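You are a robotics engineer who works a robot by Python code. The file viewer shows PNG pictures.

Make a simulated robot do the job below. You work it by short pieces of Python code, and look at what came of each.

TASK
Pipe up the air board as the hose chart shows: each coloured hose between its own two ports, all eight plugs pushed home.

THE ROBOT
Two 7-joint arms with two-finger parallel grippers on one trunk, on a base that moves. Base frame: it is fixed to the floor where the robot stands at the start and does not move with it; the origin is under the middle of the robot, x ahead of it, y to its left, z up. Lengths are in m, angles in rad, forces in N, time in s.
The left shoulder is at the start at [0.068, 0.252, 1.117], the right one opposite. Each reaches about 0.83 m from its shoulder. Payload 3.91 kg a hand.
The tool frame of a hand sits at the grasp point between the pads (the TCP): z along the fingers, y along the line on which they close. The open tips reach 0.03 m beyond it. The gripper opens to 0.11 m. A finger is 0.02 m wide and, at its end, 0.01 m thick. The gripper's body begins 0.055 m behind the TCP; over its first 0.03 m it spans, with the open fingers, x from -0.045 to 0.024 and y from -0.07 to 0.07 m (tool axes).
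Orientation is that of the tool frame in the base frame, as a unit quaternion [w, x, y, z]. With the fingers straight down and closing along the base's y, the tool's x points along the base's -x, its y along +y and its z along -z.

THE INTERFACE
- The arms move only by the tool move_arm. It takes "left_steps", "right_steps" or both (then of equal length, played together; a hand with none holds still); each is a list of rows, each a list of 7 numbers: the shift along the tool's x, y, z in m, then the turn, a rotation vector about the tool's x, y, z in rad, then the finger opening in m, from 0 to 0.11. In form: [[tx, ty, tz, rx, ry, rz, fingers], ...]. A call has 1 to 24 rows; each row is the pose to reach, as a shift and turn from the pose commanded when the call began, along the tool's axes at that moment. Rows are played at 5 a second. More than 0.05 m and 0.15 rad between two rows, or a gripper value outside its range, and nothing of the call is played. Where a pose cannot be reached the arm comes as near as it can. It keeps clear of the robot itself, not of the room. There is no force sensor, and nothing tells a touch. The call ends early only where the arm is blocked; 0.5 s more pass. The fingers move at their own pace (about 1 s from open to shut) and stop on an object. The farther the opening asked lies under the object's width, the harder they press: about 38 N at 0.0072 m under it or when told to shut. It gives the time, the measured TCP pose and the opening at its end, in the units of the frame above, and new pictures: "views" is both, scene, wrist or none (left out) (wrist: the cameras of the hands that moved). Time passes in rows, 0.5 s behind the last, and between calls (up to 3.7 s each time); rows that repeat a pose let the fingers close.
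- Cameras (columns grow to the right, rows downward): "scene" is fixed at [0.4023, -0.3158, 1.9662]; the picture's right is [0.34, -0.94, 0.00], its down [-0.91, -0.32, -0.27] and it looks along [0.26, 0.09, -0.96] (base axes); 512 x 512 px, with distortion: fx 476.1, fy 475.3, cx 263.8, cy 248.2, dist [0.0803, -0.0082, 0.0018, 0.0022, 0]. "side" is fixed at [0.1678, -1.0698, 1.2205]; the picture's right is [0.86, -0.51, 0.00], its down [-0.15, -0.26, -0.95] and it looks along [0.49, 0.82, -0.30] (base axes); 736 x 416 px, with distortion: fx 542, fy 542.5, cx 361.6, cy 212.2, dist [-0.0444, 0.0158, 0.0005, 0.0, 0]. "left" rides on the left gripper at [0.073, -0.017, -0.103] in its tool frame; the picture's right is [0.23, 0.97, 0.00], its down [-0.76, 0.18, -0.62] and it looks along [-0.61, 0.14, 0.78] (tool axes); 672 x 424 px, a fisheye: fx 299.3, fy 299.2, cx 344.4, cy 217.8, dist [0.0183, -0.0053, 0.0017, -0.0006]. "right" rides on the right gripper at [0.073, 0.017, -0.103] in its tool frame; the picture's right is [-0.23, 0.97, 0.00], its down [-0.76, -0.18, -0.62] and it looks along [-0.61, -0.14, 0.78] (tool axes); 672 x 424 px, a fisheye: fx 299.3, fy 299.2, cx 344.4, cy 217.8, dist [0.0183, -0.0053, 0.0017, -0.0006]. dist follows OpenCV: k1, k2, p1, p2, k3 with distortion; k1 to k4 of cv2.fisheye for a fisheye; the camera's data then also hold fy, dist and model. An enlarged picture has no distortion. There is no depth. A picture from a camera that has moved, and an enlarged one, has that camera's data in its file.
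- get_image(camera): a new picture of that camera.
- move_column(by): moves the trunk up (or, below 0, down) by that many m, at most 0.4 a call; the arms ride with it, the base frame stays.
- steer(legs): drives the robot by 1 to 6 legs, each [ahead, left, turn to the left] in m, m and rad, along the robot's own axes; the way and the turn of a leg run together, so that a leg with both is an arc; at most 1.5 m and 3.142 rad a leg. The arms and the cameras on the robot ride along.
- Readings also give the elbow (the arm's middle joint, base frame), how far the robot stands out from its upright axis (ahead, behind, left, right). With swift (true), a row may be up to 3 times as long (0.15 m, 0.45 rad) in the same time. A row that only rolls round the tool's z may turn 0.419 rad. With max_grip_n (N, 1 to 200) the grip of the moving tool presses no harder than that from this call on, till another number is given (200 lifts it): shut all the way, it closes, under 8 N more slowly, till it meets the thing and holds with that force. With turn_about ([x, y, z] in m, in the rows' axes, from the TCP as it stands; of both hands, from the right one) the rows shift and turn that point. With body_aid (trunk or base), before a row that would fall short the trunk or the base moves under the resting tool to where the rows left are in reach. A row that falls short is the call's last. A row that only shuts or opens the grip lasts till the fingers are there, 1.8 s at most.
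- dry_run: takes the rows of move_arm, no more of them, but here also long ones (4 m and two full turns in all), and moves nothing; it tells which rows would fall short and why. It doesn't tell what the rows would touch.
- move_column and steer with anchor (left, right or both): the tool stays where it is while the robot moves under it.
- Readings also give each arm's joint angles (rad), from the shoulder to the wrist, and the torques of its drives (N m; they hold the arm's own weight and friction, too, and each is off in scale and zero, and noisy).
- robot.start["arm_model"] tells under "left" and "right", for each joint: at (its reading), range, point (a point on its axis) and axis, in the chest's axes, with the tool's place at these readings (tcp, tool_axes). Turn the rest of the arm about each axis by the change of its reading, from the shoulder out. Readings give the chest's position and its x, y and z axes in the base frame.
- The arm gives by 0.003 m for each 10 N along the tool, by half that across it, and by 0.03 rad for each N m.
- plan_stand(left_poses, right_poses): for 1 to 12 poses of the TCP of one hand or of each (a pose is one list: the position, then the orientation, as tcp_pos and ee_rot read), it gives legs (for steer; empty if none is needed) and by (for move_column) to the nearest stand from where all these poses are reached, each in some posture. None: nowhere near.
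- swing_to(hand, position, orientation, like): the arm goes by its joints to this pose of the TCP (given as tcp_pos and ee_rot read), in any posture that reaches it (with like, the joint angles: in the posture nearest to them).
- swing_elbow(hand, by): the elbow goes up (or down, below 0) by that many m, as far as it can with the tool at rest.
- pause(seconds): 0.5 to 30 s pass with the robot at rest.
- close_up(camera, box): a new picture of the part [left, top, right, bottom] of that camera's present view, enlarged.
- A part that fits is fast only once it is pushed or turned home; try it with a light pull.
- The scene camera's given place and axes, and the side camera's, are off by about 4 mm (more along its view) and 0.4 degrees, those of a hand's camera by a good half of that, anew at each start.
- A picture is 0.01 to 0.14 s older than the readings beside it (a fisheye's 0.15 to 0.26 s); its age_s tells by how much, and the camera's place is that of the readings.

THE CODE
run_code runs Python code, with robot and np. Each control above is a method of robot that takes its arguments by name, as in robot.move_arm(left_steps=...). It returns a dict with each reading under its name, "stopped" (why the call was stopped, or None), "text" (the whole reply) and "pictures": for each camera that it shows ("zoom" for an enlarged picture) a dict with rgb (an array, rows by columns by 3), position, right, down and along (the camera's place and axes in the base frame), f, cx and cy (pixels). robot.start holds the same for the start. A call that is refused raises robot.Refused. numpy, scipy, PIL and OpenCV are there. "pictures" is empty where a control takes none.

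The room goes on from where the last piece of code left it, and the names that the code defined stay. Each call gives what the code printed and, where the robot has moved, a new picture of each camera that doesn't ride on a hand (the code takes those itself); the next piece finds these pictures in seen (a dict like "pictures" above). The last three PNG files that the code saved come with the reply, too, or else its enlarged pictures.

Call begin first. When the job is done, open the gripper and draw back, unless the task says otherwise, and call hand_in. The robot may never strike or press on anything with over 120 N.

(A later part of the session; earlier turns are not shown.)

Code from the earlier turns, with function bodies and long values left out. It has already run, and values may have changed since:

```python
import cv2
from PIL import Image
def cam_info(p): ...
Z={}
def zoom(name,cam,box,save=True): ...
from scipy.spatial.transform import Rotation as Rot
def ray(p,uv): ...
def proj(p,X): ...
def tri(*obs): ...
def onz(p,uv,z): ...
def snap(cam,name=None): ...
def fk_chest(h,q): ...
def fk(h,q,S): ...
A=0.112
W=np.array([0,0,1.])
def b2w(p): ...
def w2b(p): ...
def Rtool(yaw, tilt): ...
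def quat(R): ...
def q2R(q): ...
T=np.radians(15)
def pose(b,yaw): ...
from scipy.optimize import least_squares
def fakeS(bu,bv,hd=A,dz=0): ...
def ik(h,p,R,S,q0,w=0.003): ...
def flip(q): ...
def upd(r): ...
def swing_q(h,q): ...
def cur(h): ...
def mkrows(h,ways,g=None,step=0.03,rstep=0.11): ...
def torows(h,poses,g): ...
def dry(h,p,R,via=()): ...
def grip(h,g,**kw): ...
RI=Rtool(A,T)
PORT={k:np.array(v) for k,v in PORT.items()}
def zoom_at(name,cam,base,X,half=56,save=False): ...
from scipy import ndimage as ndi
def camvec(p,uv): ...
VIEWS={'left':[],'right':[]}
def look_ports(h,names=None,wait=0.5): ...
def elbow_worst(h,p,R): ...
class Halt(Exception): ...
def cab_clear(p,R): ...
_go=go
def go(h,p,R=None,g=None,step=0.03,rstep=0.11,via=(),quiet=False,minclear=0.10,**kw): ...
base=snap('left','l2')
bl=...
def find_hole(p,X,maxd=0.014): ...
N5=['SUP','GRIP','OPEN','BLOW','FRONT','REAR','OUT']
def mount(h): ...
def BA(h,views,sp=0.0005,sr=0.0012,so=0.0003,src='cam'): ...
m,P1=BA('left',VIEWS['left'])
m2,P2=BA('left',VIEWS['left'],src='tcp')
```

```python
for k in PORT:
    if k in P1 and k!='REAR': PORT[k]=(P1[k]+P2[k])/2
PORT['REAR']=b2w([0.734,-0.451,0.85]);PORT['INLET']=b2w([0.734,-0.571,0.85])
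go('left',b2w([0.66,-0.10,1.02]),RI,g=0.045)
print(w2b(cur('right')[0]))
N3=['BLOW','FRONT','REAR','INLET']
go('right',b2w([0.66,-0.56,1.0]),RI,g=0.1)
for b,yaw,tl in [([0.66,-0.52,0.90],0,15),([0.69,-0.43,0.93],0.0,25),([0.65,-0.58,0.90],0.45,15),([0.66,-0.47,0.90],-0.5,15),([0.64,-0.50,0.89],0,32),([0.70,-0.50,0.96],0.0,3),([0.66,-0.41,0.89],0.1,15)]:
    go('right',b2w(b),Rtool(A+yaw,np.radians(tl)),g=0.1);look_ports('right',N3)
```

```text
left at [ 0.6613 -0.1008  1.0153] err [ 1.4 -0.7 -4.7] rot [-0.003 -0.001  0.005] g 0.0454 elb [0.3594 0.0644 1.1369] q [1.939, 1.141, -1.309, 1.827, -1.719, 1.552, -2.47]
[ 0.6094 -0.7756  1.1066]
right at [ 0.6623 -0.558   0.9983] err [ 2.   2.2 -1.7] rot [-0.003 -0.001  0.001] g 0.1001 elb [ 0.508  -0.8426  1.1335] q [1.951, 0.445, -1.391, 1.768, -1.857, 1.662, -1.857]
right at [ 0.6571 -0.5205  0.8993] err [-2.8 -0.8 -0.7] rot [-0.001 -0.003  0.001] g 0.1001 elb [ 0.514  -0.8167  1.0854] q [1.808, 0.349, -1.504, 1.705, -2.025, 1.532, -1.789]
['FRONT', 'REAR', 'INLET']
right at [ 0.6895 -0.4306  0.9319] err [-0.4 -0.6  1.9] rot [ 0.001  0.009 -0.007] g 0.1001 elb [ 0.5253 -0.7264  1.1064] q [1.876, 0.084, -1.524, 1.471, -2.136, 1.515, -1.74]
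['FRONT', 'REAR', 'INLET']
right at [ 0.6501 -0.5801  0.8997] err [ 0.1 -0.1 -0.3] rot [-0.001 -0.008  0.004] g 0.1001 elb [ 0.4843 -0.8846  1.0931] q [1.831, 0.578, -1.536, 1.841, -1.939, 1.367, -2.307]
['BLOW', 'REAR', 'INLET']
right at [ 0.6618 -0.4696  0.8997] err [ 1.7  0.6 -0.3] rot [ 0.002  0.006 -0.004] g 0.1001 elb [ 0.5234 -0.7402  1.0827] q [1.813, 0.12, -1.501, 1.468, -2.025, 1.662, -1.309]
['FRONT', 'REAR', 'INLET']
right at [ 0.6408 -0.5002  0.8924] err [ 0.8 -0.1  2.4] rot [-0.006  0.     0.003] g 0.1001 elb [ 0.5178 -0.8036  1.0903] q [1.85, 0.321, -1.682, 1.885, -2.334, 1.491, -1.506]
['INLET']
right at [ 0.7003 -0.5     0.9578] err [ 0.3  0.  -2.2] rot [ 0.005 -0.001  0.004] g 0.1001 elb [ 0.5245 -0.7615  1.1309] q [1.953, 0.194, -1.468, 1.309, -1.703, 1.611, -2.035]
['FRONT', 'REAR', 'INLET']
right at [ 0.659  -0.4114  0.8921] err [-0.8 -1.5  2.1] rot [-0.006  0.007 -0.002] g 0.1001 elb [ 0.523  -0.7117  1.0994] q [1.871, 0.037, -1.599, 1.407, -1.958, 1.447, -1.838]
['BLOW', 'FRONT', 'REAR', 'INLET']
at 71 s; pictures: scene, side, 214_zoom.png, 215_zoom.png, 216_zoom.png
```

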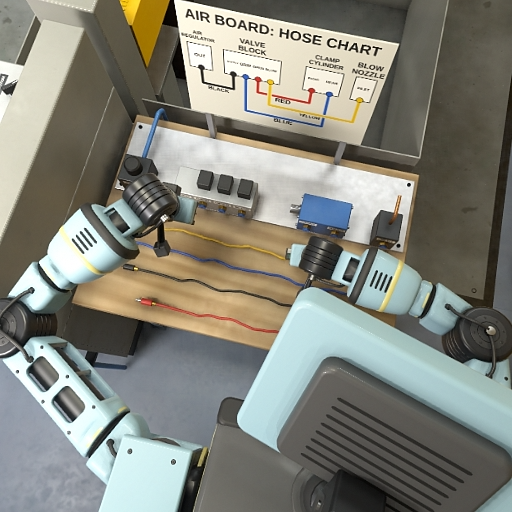

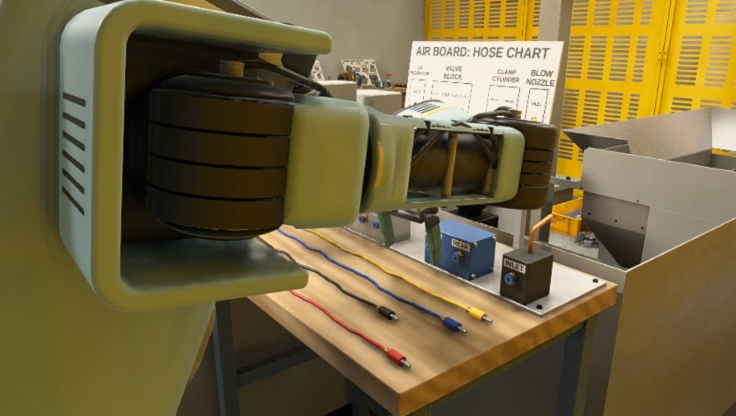

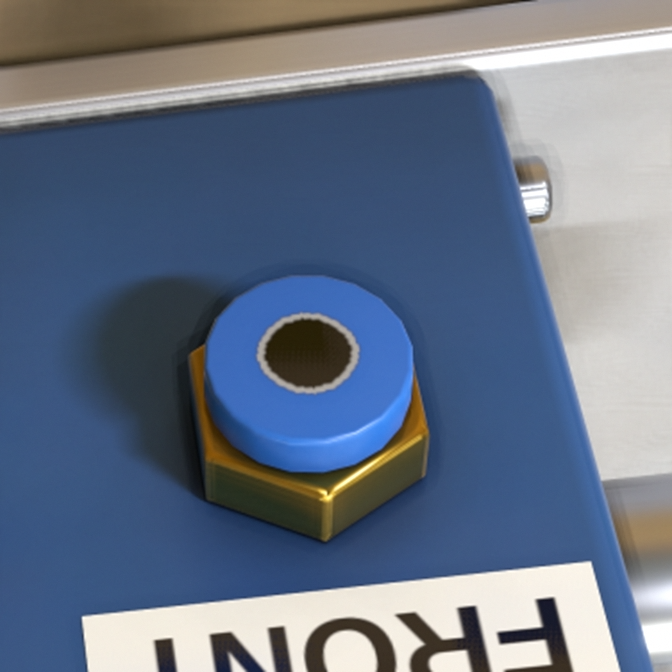

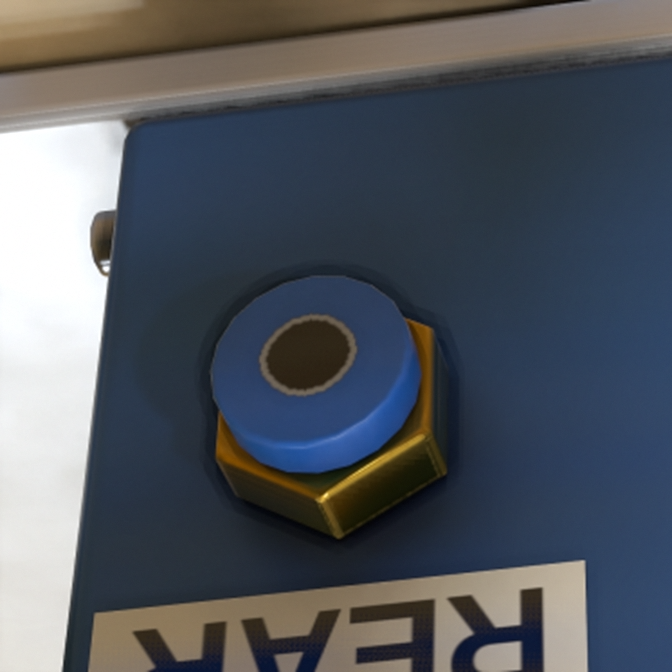

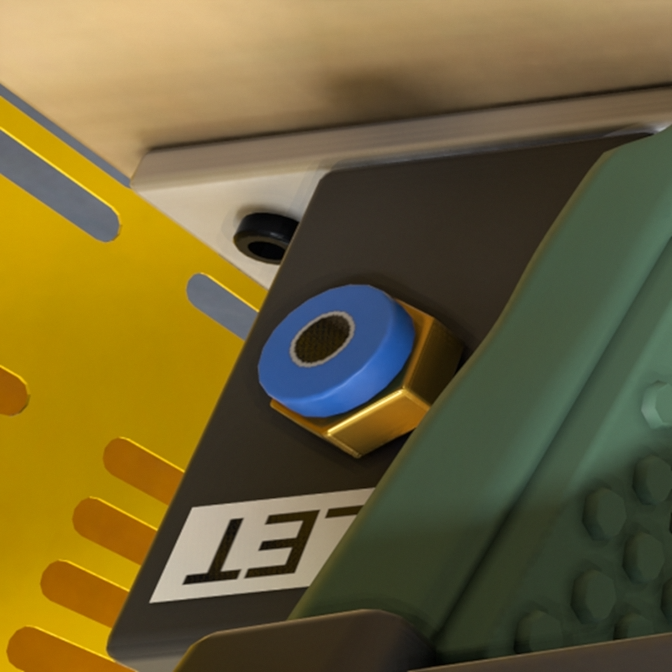

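```python
NOM={h:mount(h) for h in['left','right']}
for h in NOM:
    print(h,NOM[h][0]); t=np.array([0.073,-0.017 if h=='left' else 0.017,-0.103]); NOM[h]=((NOM[h][0]+t)/2,NOM[h][1])
def tool_of(h,v):
    # mean of two noisy readings of tool pose
    t0,R0=NOM[h];Rc=Rot.from_matrix(v['R']).as_matrix();R1=Rc@R0.T;p1=v['pos']-R1@t0
    p2,R2=v['tcp'];return (p1+p2)/2,Rot.from_matrix([R1,R2]).mean().as_matrix()
KEYS=['OUT','SUP','GRIP','OPEN','BLOW','FRONT','REAR','INLET']
def BA2(line=True):
    vs=[(h,v) for h in['left','right'] for v in VIEWS[h]];tl=[tool_of(h,v) for h,v in vs]
    def pts(x):
        a=x[14];u=np.array([np.cos(a),np.sin(a),0]);w=np.array([-np.sin(a),np.cos(a),0])
        return {k:u*x[12]+W*x[13]+w*x[15+j] for j,k in enumerate(KEYS)}
    def f(x):
        res=[];P=pts(x)
        for i,((h,v),(p,R)) in enumerate(zip(vs,tl)):
            m=x[:6] if h=='left' else x[6:12];e=x[23+6*i:29+6*i]
            R=Rot.from_rotvec(e[3:]).as_matrix()@R;p=p+e[:3]
            pos=p+R@(NOM[h][0]+m[:3]);Rc=R@NOM[h][1]@Rot.from_rotvec(m[3:]).as_matrix()
            for k,c in v['obs'].items():
                d=Rc.T@(P[k]-pos);res+=list((d/np.linalg.norm(d)-c/np.linalg.norm(c))/0.0003)
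        e=x[23:].reshape(-1,6)
        return np.r_[res,(e[:,:3]/0.0005).ravel(),(e[:,3:]/0.001).ravel(),x[:3]/0.0025,x[3:6]/0.004,x[6:9]/0.0025,x[9:12]/0.004]
    x0=np.r_[np.zeros(12),0.734,0.85,A,[w2b(PORT[k])[1] for k in KEYS],np.zeros(6*len(vs))]
    s=least_squares(f,x0,x_scale=1e-3,loss='soft_l1',f_scale=2);x=s.x;sd=np.sqrt(np.diag(np.linalg.inv(s.jac.T@s.jac)))
    print('cost',s.cost,len(s.fun)-len(x));print(x[:23]);print(sd[:23]);print(np.round(x[23:].reshape(-1,6).std(0)*1000,2));print(np.diff(x[15:23]))
    return x,pts(x)
x,PF=BA2()
MOUNT={h:(NOM[h][0]+m[:3],NOM[h][1]@Rot.from_rotvec(m[3:]).as_matrix()) for h,m in[('left',x[:6]),('right',x[6:12])]}
PORT=PF;AB=x[14]
for k in PORT: print(k,w2b(PORT[k]))
```

```text
left [ 0.0735 -0.0169 -0.1034]
right [ 0.0726  0.0167 -0.1026]
cost 30.441352534273506 136
[ 0.0025  0.0012 -0.0029 -0.0016  0.0006 -0.0024 -0.0024  0.0009  0.0068 -0.0006 -0.0014 -0.0012  0.734   0.8511  0.1119  0.0633 -0.0668 -0.1168
 -0.1668 -0.2169 -0.3818 -0.4519 -0.5719]
[0.0008 0.0008 0.0013 0.0019 0.0015 0.0011 0.0008 0.0008 0.0012 0.0019 0.0017 0.0011 0.0008 0.0012 0.0016 0.0019 0.0016 0.0015 0.0015 0.0014 0.0013
 0.0014 0.0015]
[0.53 0.54 0.4  0.29 0.14 0.39]
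[-0.1301 -0.05   -0.05   -0.05   -0.1649 -0.0701 -0.12  ]
OUT [0.734  0.0632 0.8511]
SUP [ 0.734  -0.0669  0.8511]
GRIP [ 0.734  -0.1169  0.8511]
OPEN [ 0.734  -0.1669  0.8511]
BLOW [ 0.734  -0.2169  0.8511]
FRONT [ 0.734  -0.3819  0.8511]
REAR [ 0.734  -0.452   0.8511]
INLET [ 0.734  -0.572   0.8511]
at 71 s; pictures: none, as the robot has not moved
```

```python
def campose(h,tool):
    p,R=tool;return p+R@MOUNT[h][0],R@MOUNT[h][1]
def state(h,base):
    v=dict(pos=np.array(base['position']),R=np.c_[base['right'],base['down'],base['along']],tcp=cur(h));return tool_of(h,v)
def fixcam(h,p,tool):
    pos,Rc=campose(h,tool);q=dict(p);q.update(position=pos,right=Rc[:,0],down=Rc[:,1],along=Rc[:,2]);return q
def toolcam(h,p): return fixcam(h,p,(np.zeros(3),np.eye(3)))
def tile(ims,name,n=2,size=None):
    ims=[np.array(i) for i in ims]
    if size: ims=[cv2.resize(i,(size,size),interpolation=cv2.INTER_AREA) for i in ims]
    while len(ims)%n: ims.append(ims[0]*0)
    Image.fromarray(np.vstack([np.hstack(ims[i:i+n]) for i in range(0,len(ims),n)])).save(name)
def mark(p,pts,col=(255,0,255),im=None,r=3):
    im=p['rgb'].copy() if im is None else im
    for u,v in proj(p,np.array(pts)):
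        if abs(u)<5000 and abs(v)<5000: cv2.circle(im,(int(round(u*4)),int(round(v*4))),r*4,col,1,cv2.LINE_AA,2)
    return im
go('right',b2w([0.62,-0.50,0.93]),RI,g=0.1)
go('left',b2w([0.62,-0.20,0.93]),RI,g=0.1)
FT={}
for h in['right','left']:
    ims=[]
    for g in[0.1,0.02]:
        r=grip(h,g);r=upd(robot.pause(seconds=0.7));w=r[h+'_grip_width']
        base=toolcam(h,snap(h))
        for s in[-1,1]:
            X=np.array([0.01,s*w/2,0.03]);p=toolcam(h,zoom_at('t',h,base,X,half=30));FT[h,g,s]=(p,w)
            im=mark(p,[X,[-0.01,s*w/2,0.03],[0.01,s*w/2,0.02],[0.01,s*(w/2+0.01),0.03]]);ims.append(im);print(h,g,s,w,proj(p,X))
    tile(ims,'ft_'+h+'.png')
```

```text
right at [ 0.6177 -0.4993  0.9271] err [-2.4  0.5 -2.9] rot [ 0.004 -0.005  0.002] g 0.1001 elb [ 0.5172 -0.804   1.1148] q [1.909, 0.321, -1.557, 1.829, -1.946, 1.557, -1.632]
left at [ 0.6246 -0.199   0.9316] err [4.4 1.6 1.6] rot [-0.001 -0.003  0.003] g 0.1 elb [0.3851 0.0436 1.1061] q [1.782, 1.026, -1.386, 2.051, -1.913, 1.468, -2.122]
grip 0.1001
right 0.1 -1 0.1001 [[347.4519 346.6496]]
right 0.1 1 0.1001 [[321.097  354.4689]]
grip 0.0195
right 0.02 -1 0.0195 [[344.2565 343.7924]]
right 0.02 1 0.0195 [[330.3379 348.2317]]
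grip 0.1
left 0.1 -1 0.1 [[353.3859 349.9049]]
left 0.1 1 0.1 [[324.1766 345.5002]]
grip 0.0202
left 0.02 -1 0.0202 [[344.0573 343.4205]]
left 0.02 1 0.0202 [[334.7718 344.9545]]
at 79 s; pictures: scene, side, ft_right.png, ft_left.png
```

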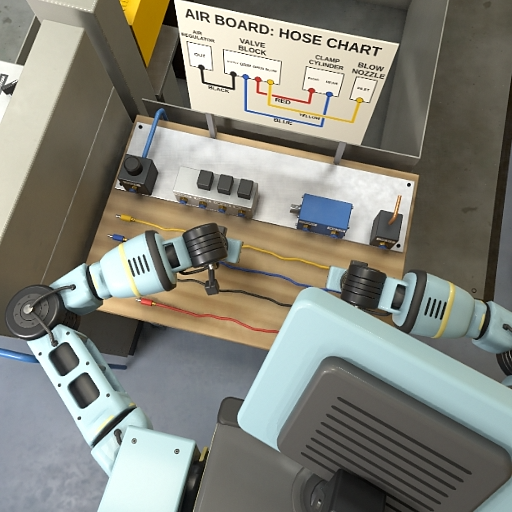

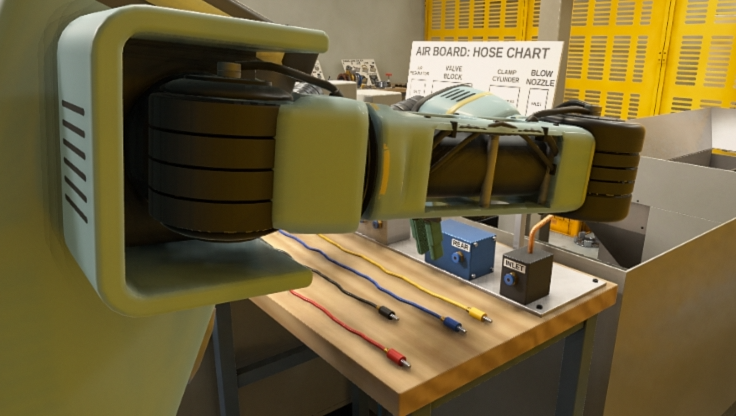

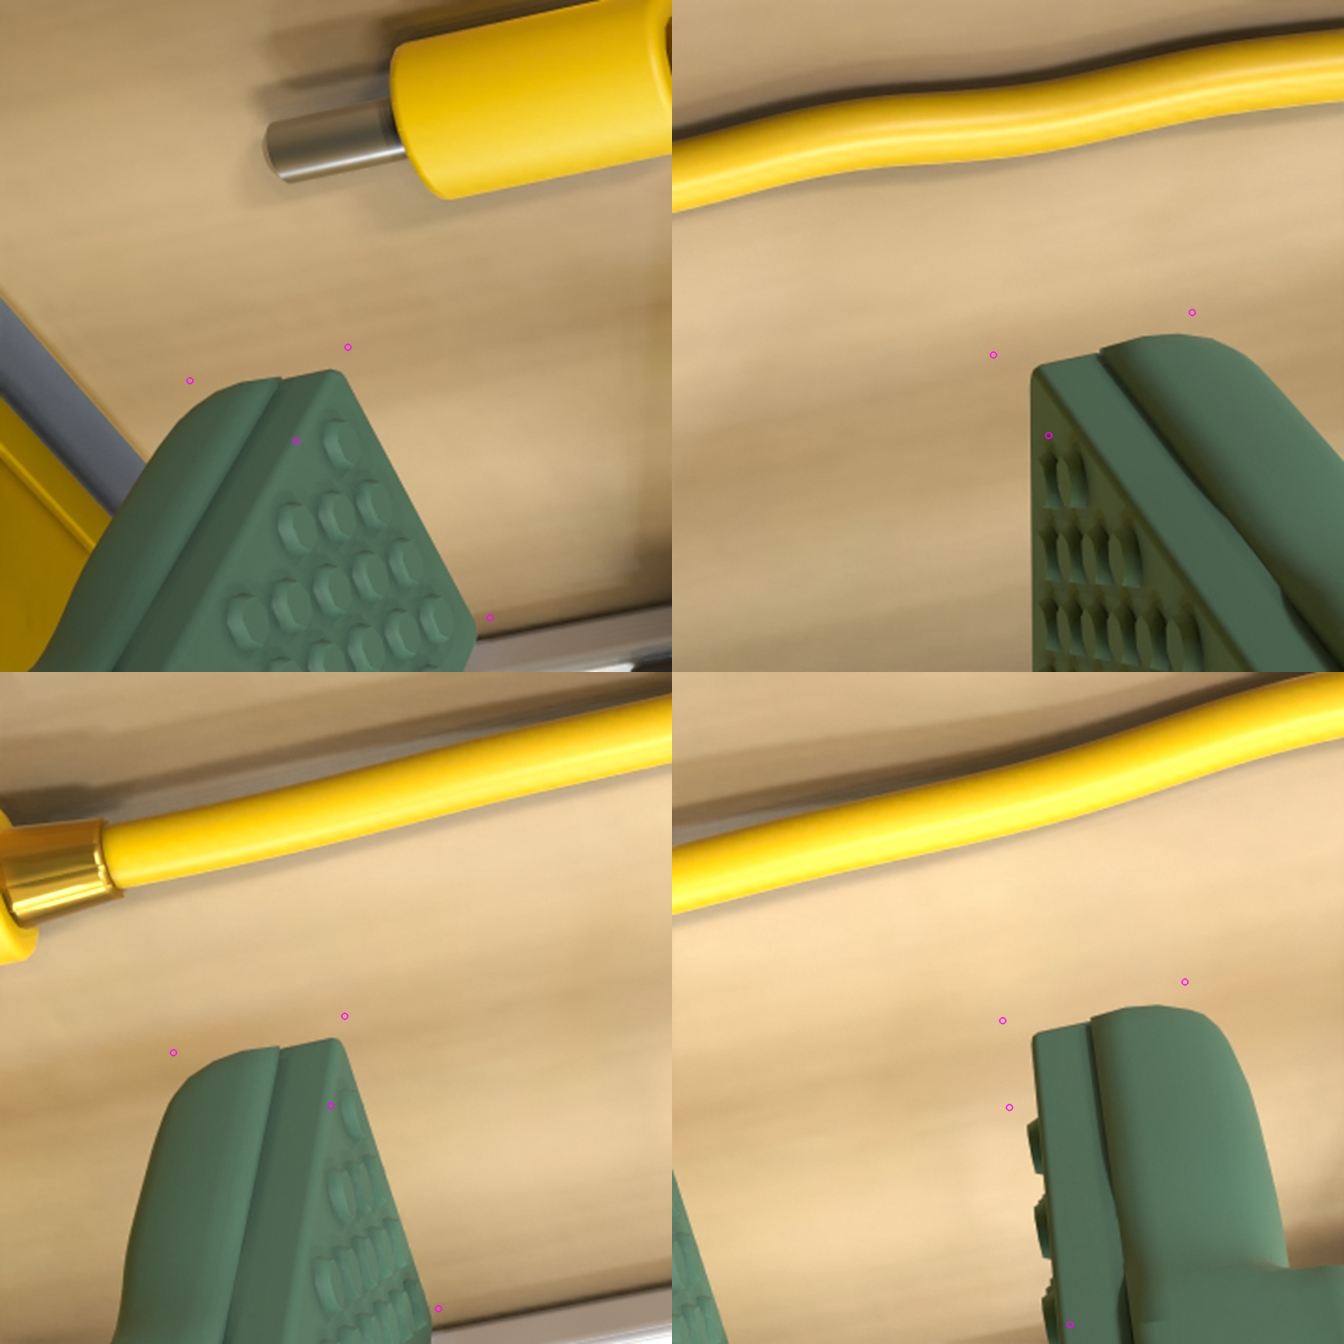

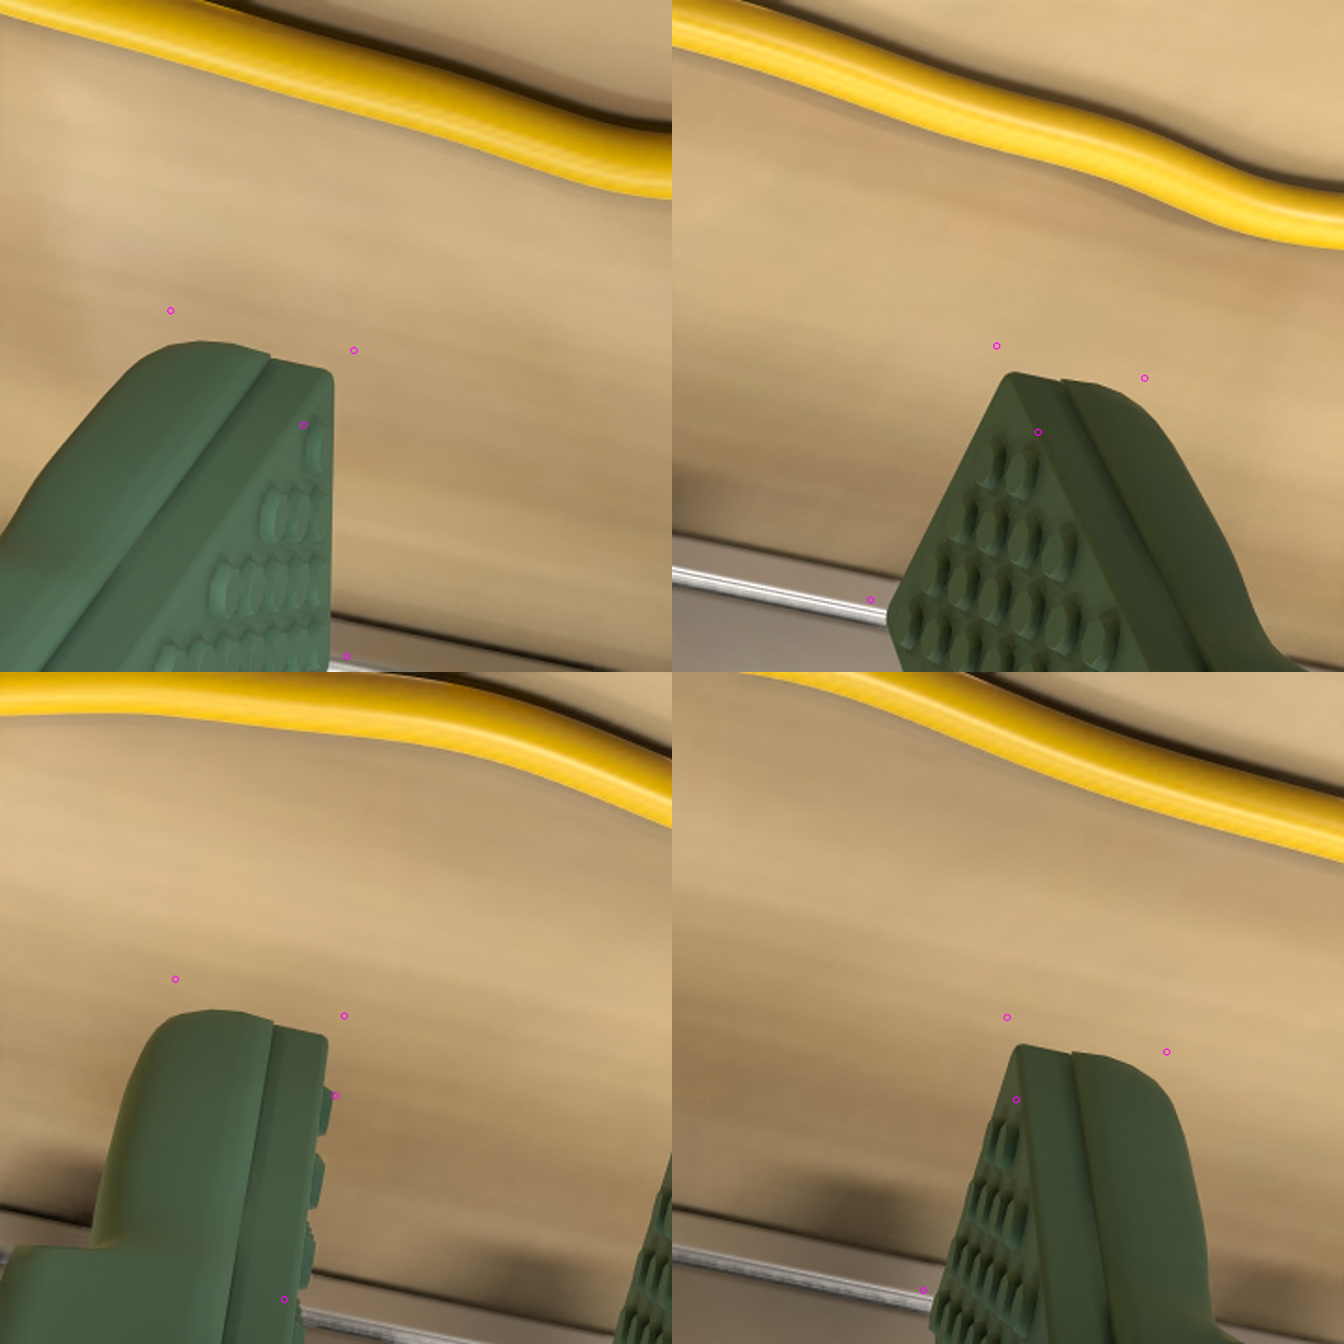

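```python
obsF={'right':[[(281,378),(428,351),(279,376),(419,347)],[(337,370),(361,369),(338,366),(362,361)]],'left':[[(270,356),(389,381),(273,350),(400,381)],[(332,372),(338,372),(327,366),(345,372)]]}
for h in obsF:
  for o in obsF[h]:
    def f(x):
        res=[]
        for (g,s),uv in zip([(0.1,-1),(0.1,1),(0.02,-1),(0.02,1)],o):
            p,w=FT[h,g,s];res+=list(proj(p,[x[0],x[1]+s*(w/2+x[3]),x[2]])[0]-uv)
        return res
    s=least_squares(f,[0.01,0,0.03,0.001],x_scale=1e-3);print(h,s.x,np.round(s.fun,1))
RR=Rtool(A-np.pi/2,T)
go('right',b2w([0.672,-0.565,0.90]),RR,g=0.045)
upd(robot.pause(seconds=0.5))
base=snap('right','r1');tool=state('right',base);base=fixcam('right',base,tool)
p=fixcam('right',zoom_at('yr1','right',base,b2w([0.672,-0.575,0.808]),half=50,save=True),tool);Z['yr1']=p
```

```text
right [0.0099 0.0006 0.028  0.0042] [-0.6  0.1 -0.5 -0.1  0.4 -0.6  0.6  0.5]
right [0.0095 0.0006 0.0284 0.001 ] [ 0.1 -1.1  0.1 -0.8 -0.3  0.1  0.1  1.8]
left [0.0095 0.     0.0281 0.004 ] [ 0.3 -0.5  0.2 -0.1 -0.3  0.6 -0.2  0.1]
left [0.0092 0.     0.0283 0.0008] [-0.4 -0.2 -0.6  0.5  0.6 -0.6  0.4  0.3]
right at [ 0.6739 -0.5648  0.9006] err [1.9 0.5 0.6] rot [-0.001  0.001 -0.004] g 0.0445 elb [ 0.5232 -0.7836  1.0992] q [1.866, 0.25, -1.543, 1.393, -1.822, 1.775, -0.431]
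at 83 s; pictures: scene, side, r1.png, yr1.png
```

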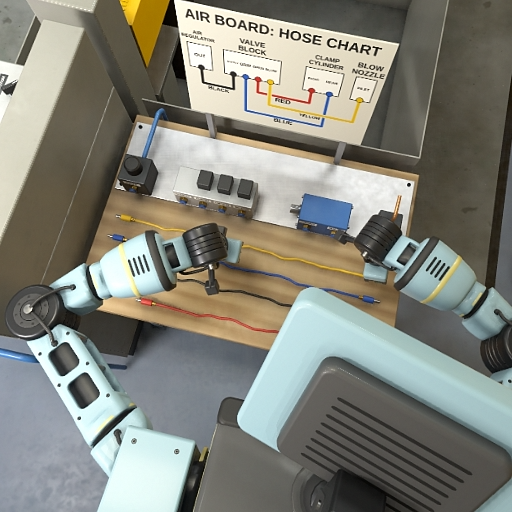

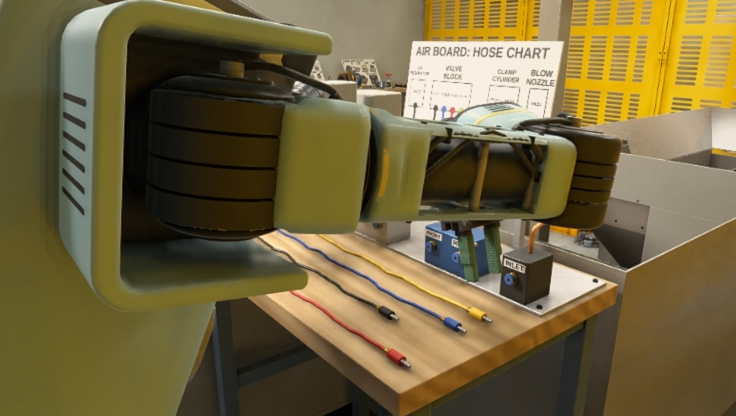

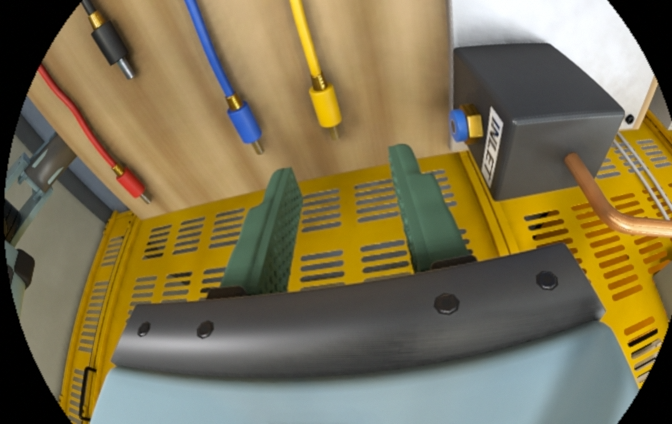

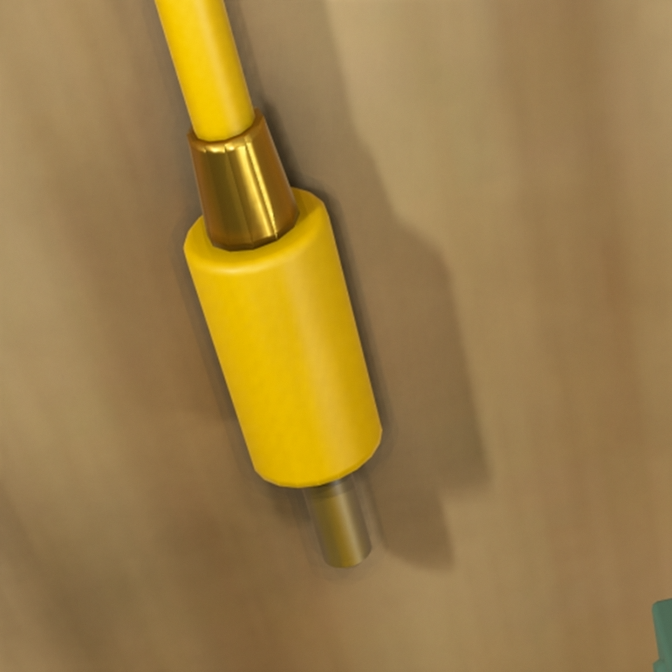

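```python
def view(h,X,half=50,name='t',wait=0.5,save=False):
    if wait: upd(robot.pause(seconds=wait))
    base=snap(h);tool=state(h,base);base=fixcam(h,base,tool)
    p=fixcam(h,zoom_at(name,h,base,X,half=half,save=save),tool);p['tool']=tool;p['base']=base;Z[name]=p;return p
Xy=b2w([0.672,-0.570,0.808])
go('right',b2w([0.69,-0.575,0.885]),Rtool(A,np.radians(5)),g=0.1);view('right',Xy,45,'yr2')
go('right',b2w([0.655,-0.555,0.865]),Rtool(A-0.8,np.radians(15)),g=0.1);view('right',Xy,45,'yr3')
tile([Z['yr2']['rgb'],Z['yr3']['rgb']],'t.png')
```

```text
right at [ 0.69   -0.5736  0.8857] err [-0.1  1.4  0.7] rot [-0.002 -0.007 -0.002] g 0.1002 elb [ 0.5083 -0.8374  1.1006] q [1.874, 0.412, -1.581, 1.511, -1.785, 1.456, -2.025]
right at [ 0.6558 -0.554   0.8644] err [ 0.7  1.1 -0.6] rot [-0.002  0.007  0.002] g 0.1002 elb [ 0.5133 -0.8087  1.084 ] q [1.824, 0.325, -1.618, 1.614, -1.979, 1.607, -1.033]
at 90 s; pictures: scene, side, t.png
```

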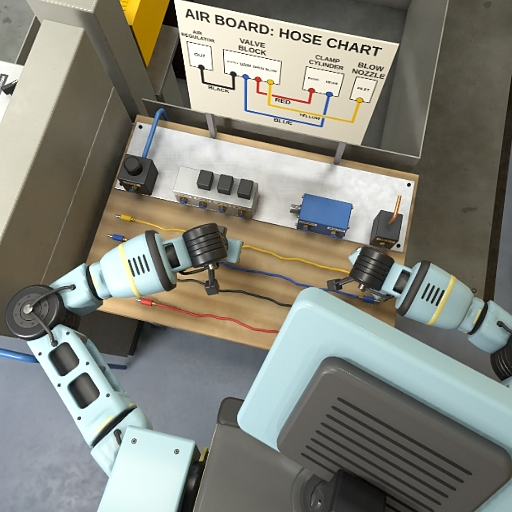

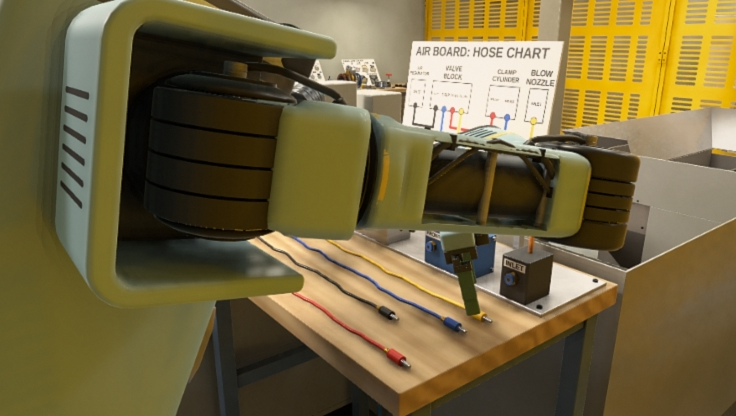

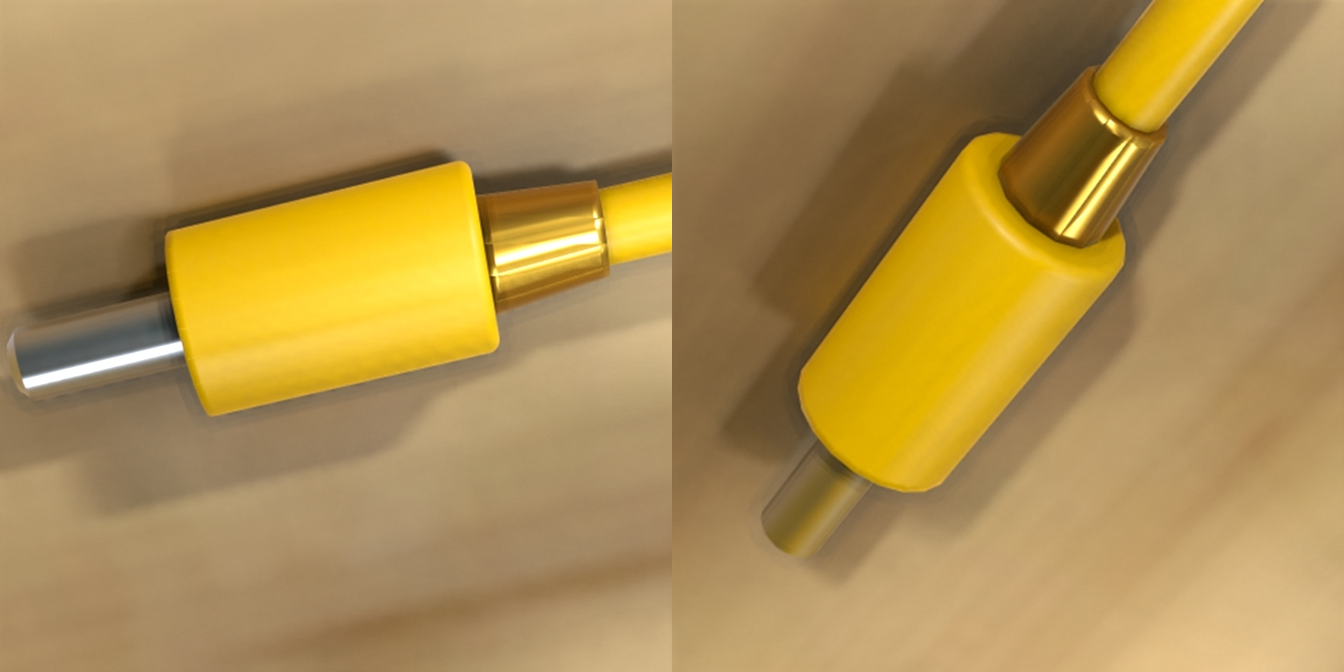

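```python
from scipy.spatial import ConvexHull
DIM=dict(r=0.009,L=0.028,rp=0.0035,lp=0.017)
TH=np.linspace(0,2*np.pi,40,endpoint=False)
def dirv(yaw,pit): return np.array([np.cos(yaw)*np.cos(pit),np.sin(yaw)*np.cos(pit),np.sin(pit)])
def rings(C,d,prof):
    a=np.cross(d,[0.3,0.2,1.0]) if abs(d[2])<0.9 else np.cross(d,[1,0,0]);a/=np.linalg.norm(a);b=np.cross(d,a)
    return np.vstack([C+d*s+r*(np.outer(np.cos(TH),a)+np.outer(np.sin(TH),b)) for s,r in prof])
def body_prof(D): r,L=D['r'],D['L'];return[(-L/2,r-0.0008),(-L/2+0.0008,r),(L/2-0.0008,r),(L/2,r-0.0008)]
def pin_prof(D): return[(D['L']/2,D['rp']),(D['L']/2+D['lp']-0.001,D['rp']),(D['L']/2+D['lp'],D['rp']-0.001)]
def hull(p,pts):
    uv=proj(p,pts);H=ConvexHull(uv);return uv[H.vertices],H.equations
def sdist(eq,q): return (q@eq[:,:2].T+eq[:,2]).max(1)
def cmask(rgb,col):
    im=ndi.gaussian_filter(rgb.astype(float),(1,1,0));R,Gc,Bc=im[...,0],im[...,1],im[...,2];s=im.sum(2)/3+10
    if col=='Y': return ((Gc-Bc)/s>0.75)&(Gc>0.66*R)
    if col=='B': return (Bc-R)/s>0.25
    if col=='R': return (R-Gc)/s>0.75
    if col=='K': return (im.max(2)<95)&((R-Bc)/s<0.28)&((Gc-R)/s<0.08)
def body_pts(p,col,C,d,D=None,tol=None):
    D=D or DIM;m=cmask(p['rgb'],col);dist=(C-p['position'])@p['along'];k=int(0.0045*p['f']/dist)
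    m=ndi.binary_fill_holes(cv2.morphologyEx(m.astype(np.uint8),cv2.MORPH_CLOSE,np.ones((5,5),np.uint8)))
    mo=cv2.morphologyEx(m.astype(np.uint8),cv2.MORPH_OPEN,cv2.getStructuringElement(cv2.MORPH_ELLIPSE,(2*k+1,2*k+1)))
    lab,n=ndi.label(mo);u0=proj(p,C)[0]
    if n==0: return None
    cs=np.array(ndi.center_of_mass(mo,lab,range(1,n+1)))[:,::-1];i=np.argmin(np.linalg.norm(cs-u0,axis=1))+1
    reg=cv2.dilate((lab==i).astype(np.uint8),cv2.getStructuringElement(cv2.MORPH_ELLIPSE,(k+1,k+1)))&m
    c=max(cv2.findContours(reg.astype(np.uint8),cv2.RETR_EXTERNAL,cv2.CHAIN_APPROX_NONE)[0],key=len)[:,0,:].astype(float)
    return c[::3]
def draw(p,C,d,D=None,pts=None,im=None):
    D=D or DIM;im=p['rgb'].copy() if im is None else im
    for prof,c in[(body_prof(D),(255,0,255)),(pin_prof(D),(0,255,0))]:
        uv,_=hull(p,rings(C,d,prof));cv2.polylines(im,[np.round(uv*4).astype(np.int32)],True,c,1,cv2.LINE_AA,2)
    if pts is not None:
        for u,v in pts[::2]: im[int(v),int(u)]=(0,255,255)
    return im
ps=[Z['yr1'],Z['yr2'],Z['yr3']];d0=dirv(A-np.pi/2,0)
cs=[body_pts(p,'Y',Xy,d0) for p in ps]
pinpts=[np.array([(305,500),(315,535),(324,560),(345,568),(368,555),(370,535),(358,492)]),np.array([(160,294),(100,308),(30,324),(6,350),(15,383),(60,392),(120,378),(180,364)]),np.array([(805,452),(780,487),(763,515),(770,540),(800,557),(835,535),(865,493)])-[672,0]]
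def f(x):
    D=dict(r=x[5],L=x[6],rp=x[7],lp=x[8]);d=dirv(x[3],x[4]);res=[]
    for i,(p,c,pp) in enumerate(zip(ps,cs,pinpts)):
        C=x[:3]+x[9+3*i:12+3*i]
        res+=list((sdist(hull(p,rings(C,d,body_prof(D)))[1],c)+0.5)/2)
        res+=list(sdist(hull(p,rings(C,d,pin_prof(D)))[1],pp))
    return np.r_[res,x[9:]/0.0005]
s=least_squares(f,np.r_[Xy,A-np.pi/2,0,0.009,0.028,0.0035,0.017,np.zeros(9)],x_scale=np.r_[[1e-3]*3,.03,.03,[1e-3]*13],loss='soft_l1');x=s.x
print(w2b(x[:3]),x[3]-A,x[4:9],x[9:]*1000)
D=dict(r=x[5],L=x[6],rp=x[7],lp=x[8])
tile([draw(p,x[:3]+x[9+3*i:12+3*i],dirv(x[3],x[4]),D,c) for i,(p,c) in enumerate(zip(ps,cs))],'t.png')
```

```text
[ 0.6647 -0.5682  0.8156] -1.5658545829540385 [-0.0743  0.0069  0.0239  0.0027  0.0156] [ 3.592   0.0779 -0.0012 -2.4847  0.2585  4.6471 -0.005  -0.3894 -3.9844]
at 90 s; pictures: t.png
```

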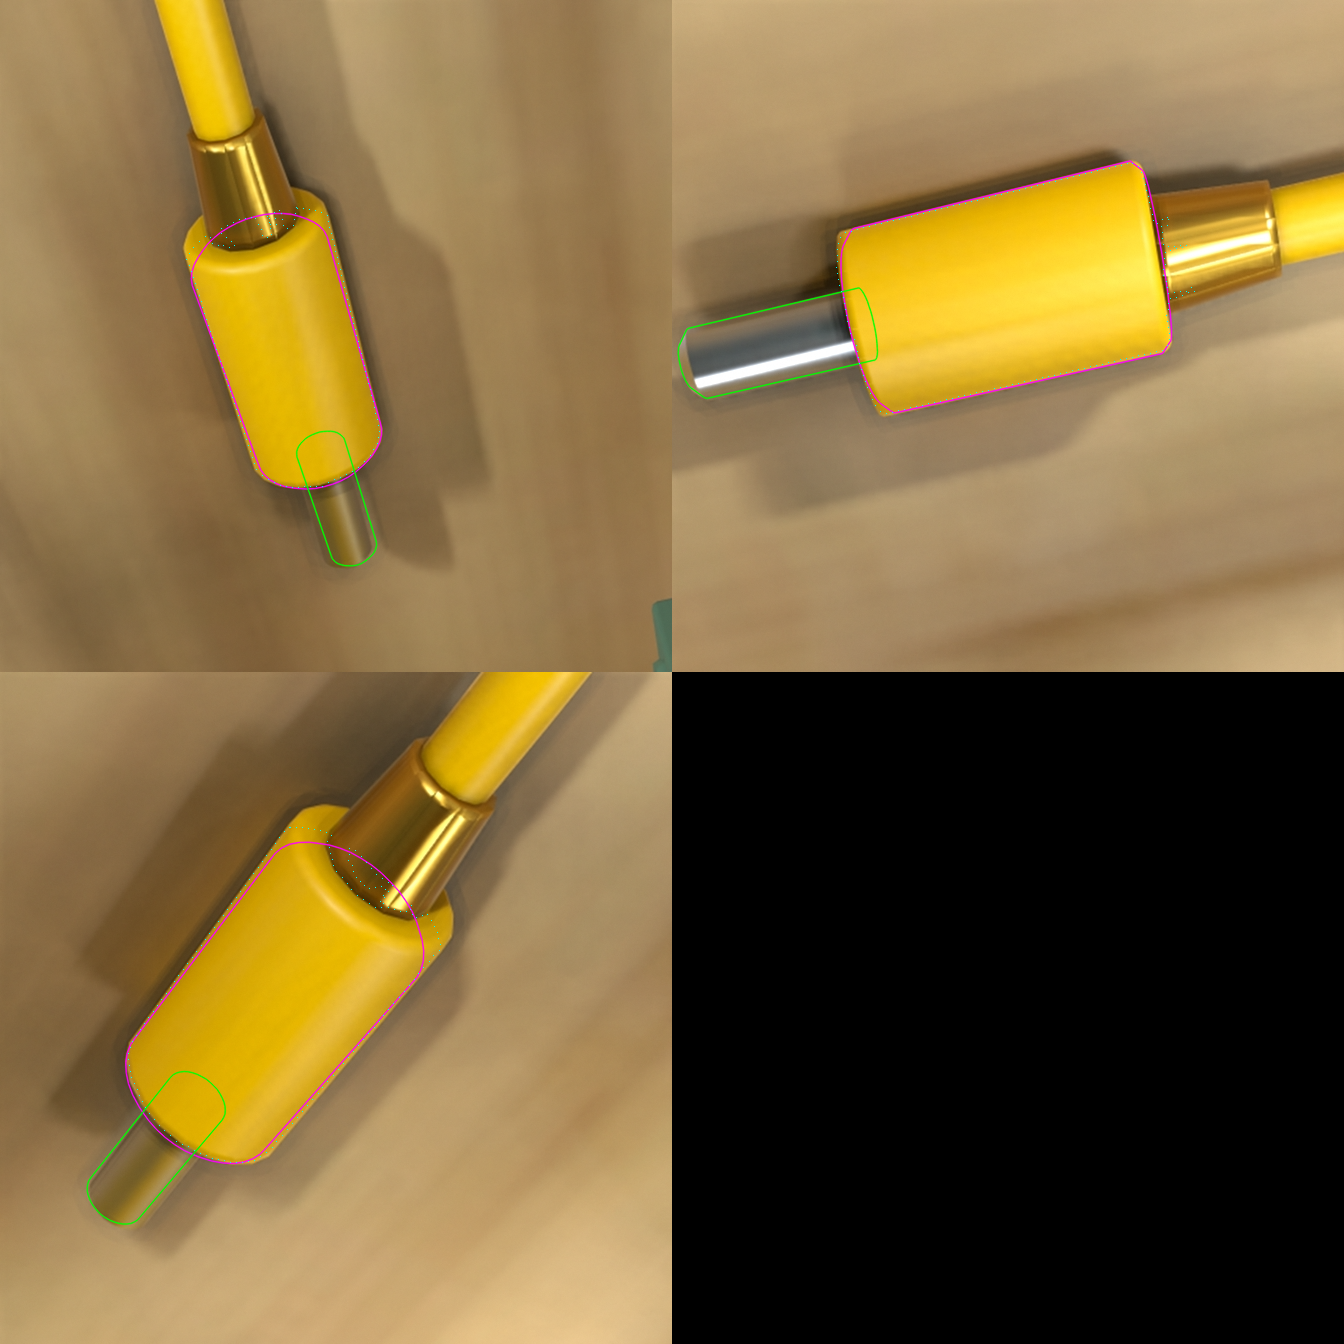

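```python
def body_prof(D): r,L=D['r'],D['L'];return[(-L/2,r-0.0006),(-L/2+0.0006,r),(L/2-0.0006,r),(L/2,r-0.0006)]
def fer_prof(D): return[(-D['L']/2,D['rf']),(-D['L']/2-D['lf'],D['rf2'])]
def hose_prof(D): return[(-D['L']/2-D['lf'],0.0035),(-D['L']/2-D['lf']-0.02,0.0045)]
def sample_hull(uv,sp=5):
    out=[];c=uv.mean(0);P=np.vstack([uv,uv[:1]]);seg=np.diff(P,axis=0);l=np.linalg.norm(seg,axis=1);cum=np.r_[0,np.cumsum(l)]
    s=np.arange(0,cum[-1],sp);i=np.clip(np.searchsorted(cum,s,side='right')-1,0,len(l)-1)
    q=P[i]+seg[i]*((s-cum[i])/l[i])[:,None];n=np.c_[seg[i,1],-seg[i,0]]/l[i][:,None];n*=np.sign(((q-c)*n).sum(1))[:,None]
    return q,n
def lab_im(p):
    if 'lab' not in p:
        l=cv2.cvtColor(p['rgb'].astype(np.float32)/255,cv2.COLOR_RGB2Lab);p['lab']=ndi.gaussian_filter(l,(1,1,0))
        p['green']=ndi.binary_dilation((p['lab'][...,1]<-6)&(p['lab'][...,2]<30)&(p['lab'][...,2]>-3),iterations=1)
    return p['lab']
def edges(p,C,d,D,k,parts=('b','p','f'),occl=None):
    l=lab_im(p);H={n:hull(p,rings(C,d,pr(D))) for n,pr in[('b',body_prof),('p',pin_prof),('f',fer_prof),('h',hose_prof)]};out={}
    for n in parts:
        q,nn=sample_hull(H[n][0]);ok=(q>k+3).all(1)&(q<np.array(l.shape[1::-1])-k-3).all(1)
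        for o in {'b':'fp','p':'b','f':'bh'}[n]: ok&=sdist(H[o][1],q)>3
        if occl is not None:
            for eq in occl: ok&=sdist(eq,q)>2
        q,nn=q[ok],nn[ok]
        if len(q)==0: out[n]=np.zeros((0,2));continue
        t=np.arange(-k,k+0.01,0.5);tt=np.c_[-nn[:,1],nn[:,0]];prof=0
        for o in(-2,0,2):
            S=q[:,None]+nn[:,None]*t[None,:,None]+tt[:,None]*o
            prof=prof+np.stack([ndi.map_coordinates(l[...,c],[S[...,1],S[...,0]],order=1) for c in range(3)],-1)/3
        g=np.gradient(prof,0.5,axis=1);g=np.sqrt((g**2*[0.5,1,1]).sum(-1))*np.exp(-0.5*(t/(0.9*k))**2)
        j=g.argmax(1);good=(g.max(1)>0.8)&(j>0)&(j<len(t)-1)
        out[n]=(q+nn*t[j][:,None])[good]
    return out
PROF={'b':body_prof,'p':pin_prof,'f':fer_prof}
def eres(p,C,d,D,E,wt={'b':1,'p':0.7,'f':0.5}):
    res=[]
    for n,q in E.items():
        if len(q):
            e=sdist(hull(p,rings(C,d,PROF[n](D)))[1],q)/1.5;res+=list(wt[n]*0.4*np.sign(e)*np.sqrt(2*np.log1p(e*e/2)*2))
    return res
def draw(p,C,d,D=None,E=None,im=None):
    D=D or DIM;im=p['rgb'].copy() if im is None else im
    for prof,c in[(body_prof(D),(255,0,255)),(pin_prof(D),(0,255,0)),(fer_prof(D),(0,0,255))]:
        uv,_=hull(p,rings(C,d,prof));cv2.polylines(im,[np.round(uv*4).astype(np.int32)],True,c,1,cv2.LINE_AA,2)
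    if E:
        for q in E.values():
            for u,v in q: cv2.circle(im,(int(round(u)),int(round(v))),1,(0,255,255),-1)
    return im
dk=['r','L','rp','lp','rf','rf2','lf']
x=np.r_[b2w([0.667,-0.568,0.8105]),A-np.pi/2,0,0.0076,0.025,0.003,0.015,0.005,0.0038,0.010,np.zeros(9)]
for k in[40,30,20,12,8,5,4]:
    D=dict(zip(dk,x[5:12]));Es=[edges(p,x[:3]+x[12+3*i:15+3*i],dirv(x[3],x[4]),D,k) for i,p in enumerate(ps)]
    def f(x):
        D=dict(zip(dk,x[5:12]));res=[]
        for i,(p,E) in enumerate(zip(ps,Es)): res+=eres(p,x[:3]+x[12+3*i:15+3*i],dirv(x[3],x[4]),D,E)
        return np.r_[res,x[12:]/0.0005]
    x=least_squares(f,x,x_scale=np.r_[[1e-3]*3,.03,.03,[1e-3]*16],max_nfev=15).x
    print(w2b(x[:3]),x[3]-A,x[4:12],x[12:]*1000)
D=dict(zip(dk,x[5:12]))
tile([draw(p,x[:3]+x[12+3*i:15+3*i],dirv(x[3],x[4]),D,E) for i,(p,E) in enumerate(zip(ps,Es))],'t.png')
```

```text
[ 0.6667 -0.5696  0.8083] -1.5888722683651701 [0.009  0.0075 0.0263 0.0029 0.0154 0.0047 0.0038 0.0098] [ 0.7714 -1.1524  0.7071 -0.4539  0.7144 -0.388  -0.3184  0.4386 -0.3194]
[ 0.6667 -0.5696  0.8083] -1.5893754834594378 [0.0082 0.0075 0.0263 0.003  0.0154 0.0047 0.0038 0.0094] [ 0.7849 -1.1915  0.7081 -0.4278  0.6971 -0.4674 -0.3582  0.4951 -0.2409]
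[ 0.6667 -0.5696  0.8083] -1.5893416021947144 [0.0088 0.0075 0.0263 0.003  0.0153 0.0047 0.0038 0.0099] [ 0.7743 -1.1753  0.7405 -0.424   0.7009 -0.4792 -0.3516  0.4751 -0.2616]
[ 0.6667 -0.5696  0.8083] -1.5896009876083521 [0.009  0.0075 0.0263 0.003  0.0153 0.0047 0.0038 0.01  ] [ 0.7853 -1.1974  0.7186 -0.4144  0.6909 -0.5077 -0.3721  0.5071 -0.2112]
[ 0.6667 -0.5696  0.8083] -1.5895605300360875 [0.0096 0.0075 0.0263 0.003  0.0152 0.0047 0.0038 0.0099] [ 0.774  -1.1763  0.7628 -0.4075  0.7018 -0.527  -0.3676  0.4752 -0.2361]
[ 0.6667 -0.5696  0.8083] -1.5896652222514551 [0.0096 0.0075 0.0263 0.003  0.0152 0.0047 0.0038 0.0099] [ 0.7888 -1.2015  0.7132 -0.4147  0.694  -0.5067 -0.3752  0.5081 -0.2068]
[ 0.6667 -0.5696  0.8083] -1.5895156313004228 [0.0097 0.0075 0.0263 0.003  0.0152 0.0047 0.0038 0.0099] [ 0.7769 -1.1754  0.7542 -0.4107  0.6997 -0.5196 -0.3672  0.4763 -0.2348]
at 90 s; pictures: t.png
```

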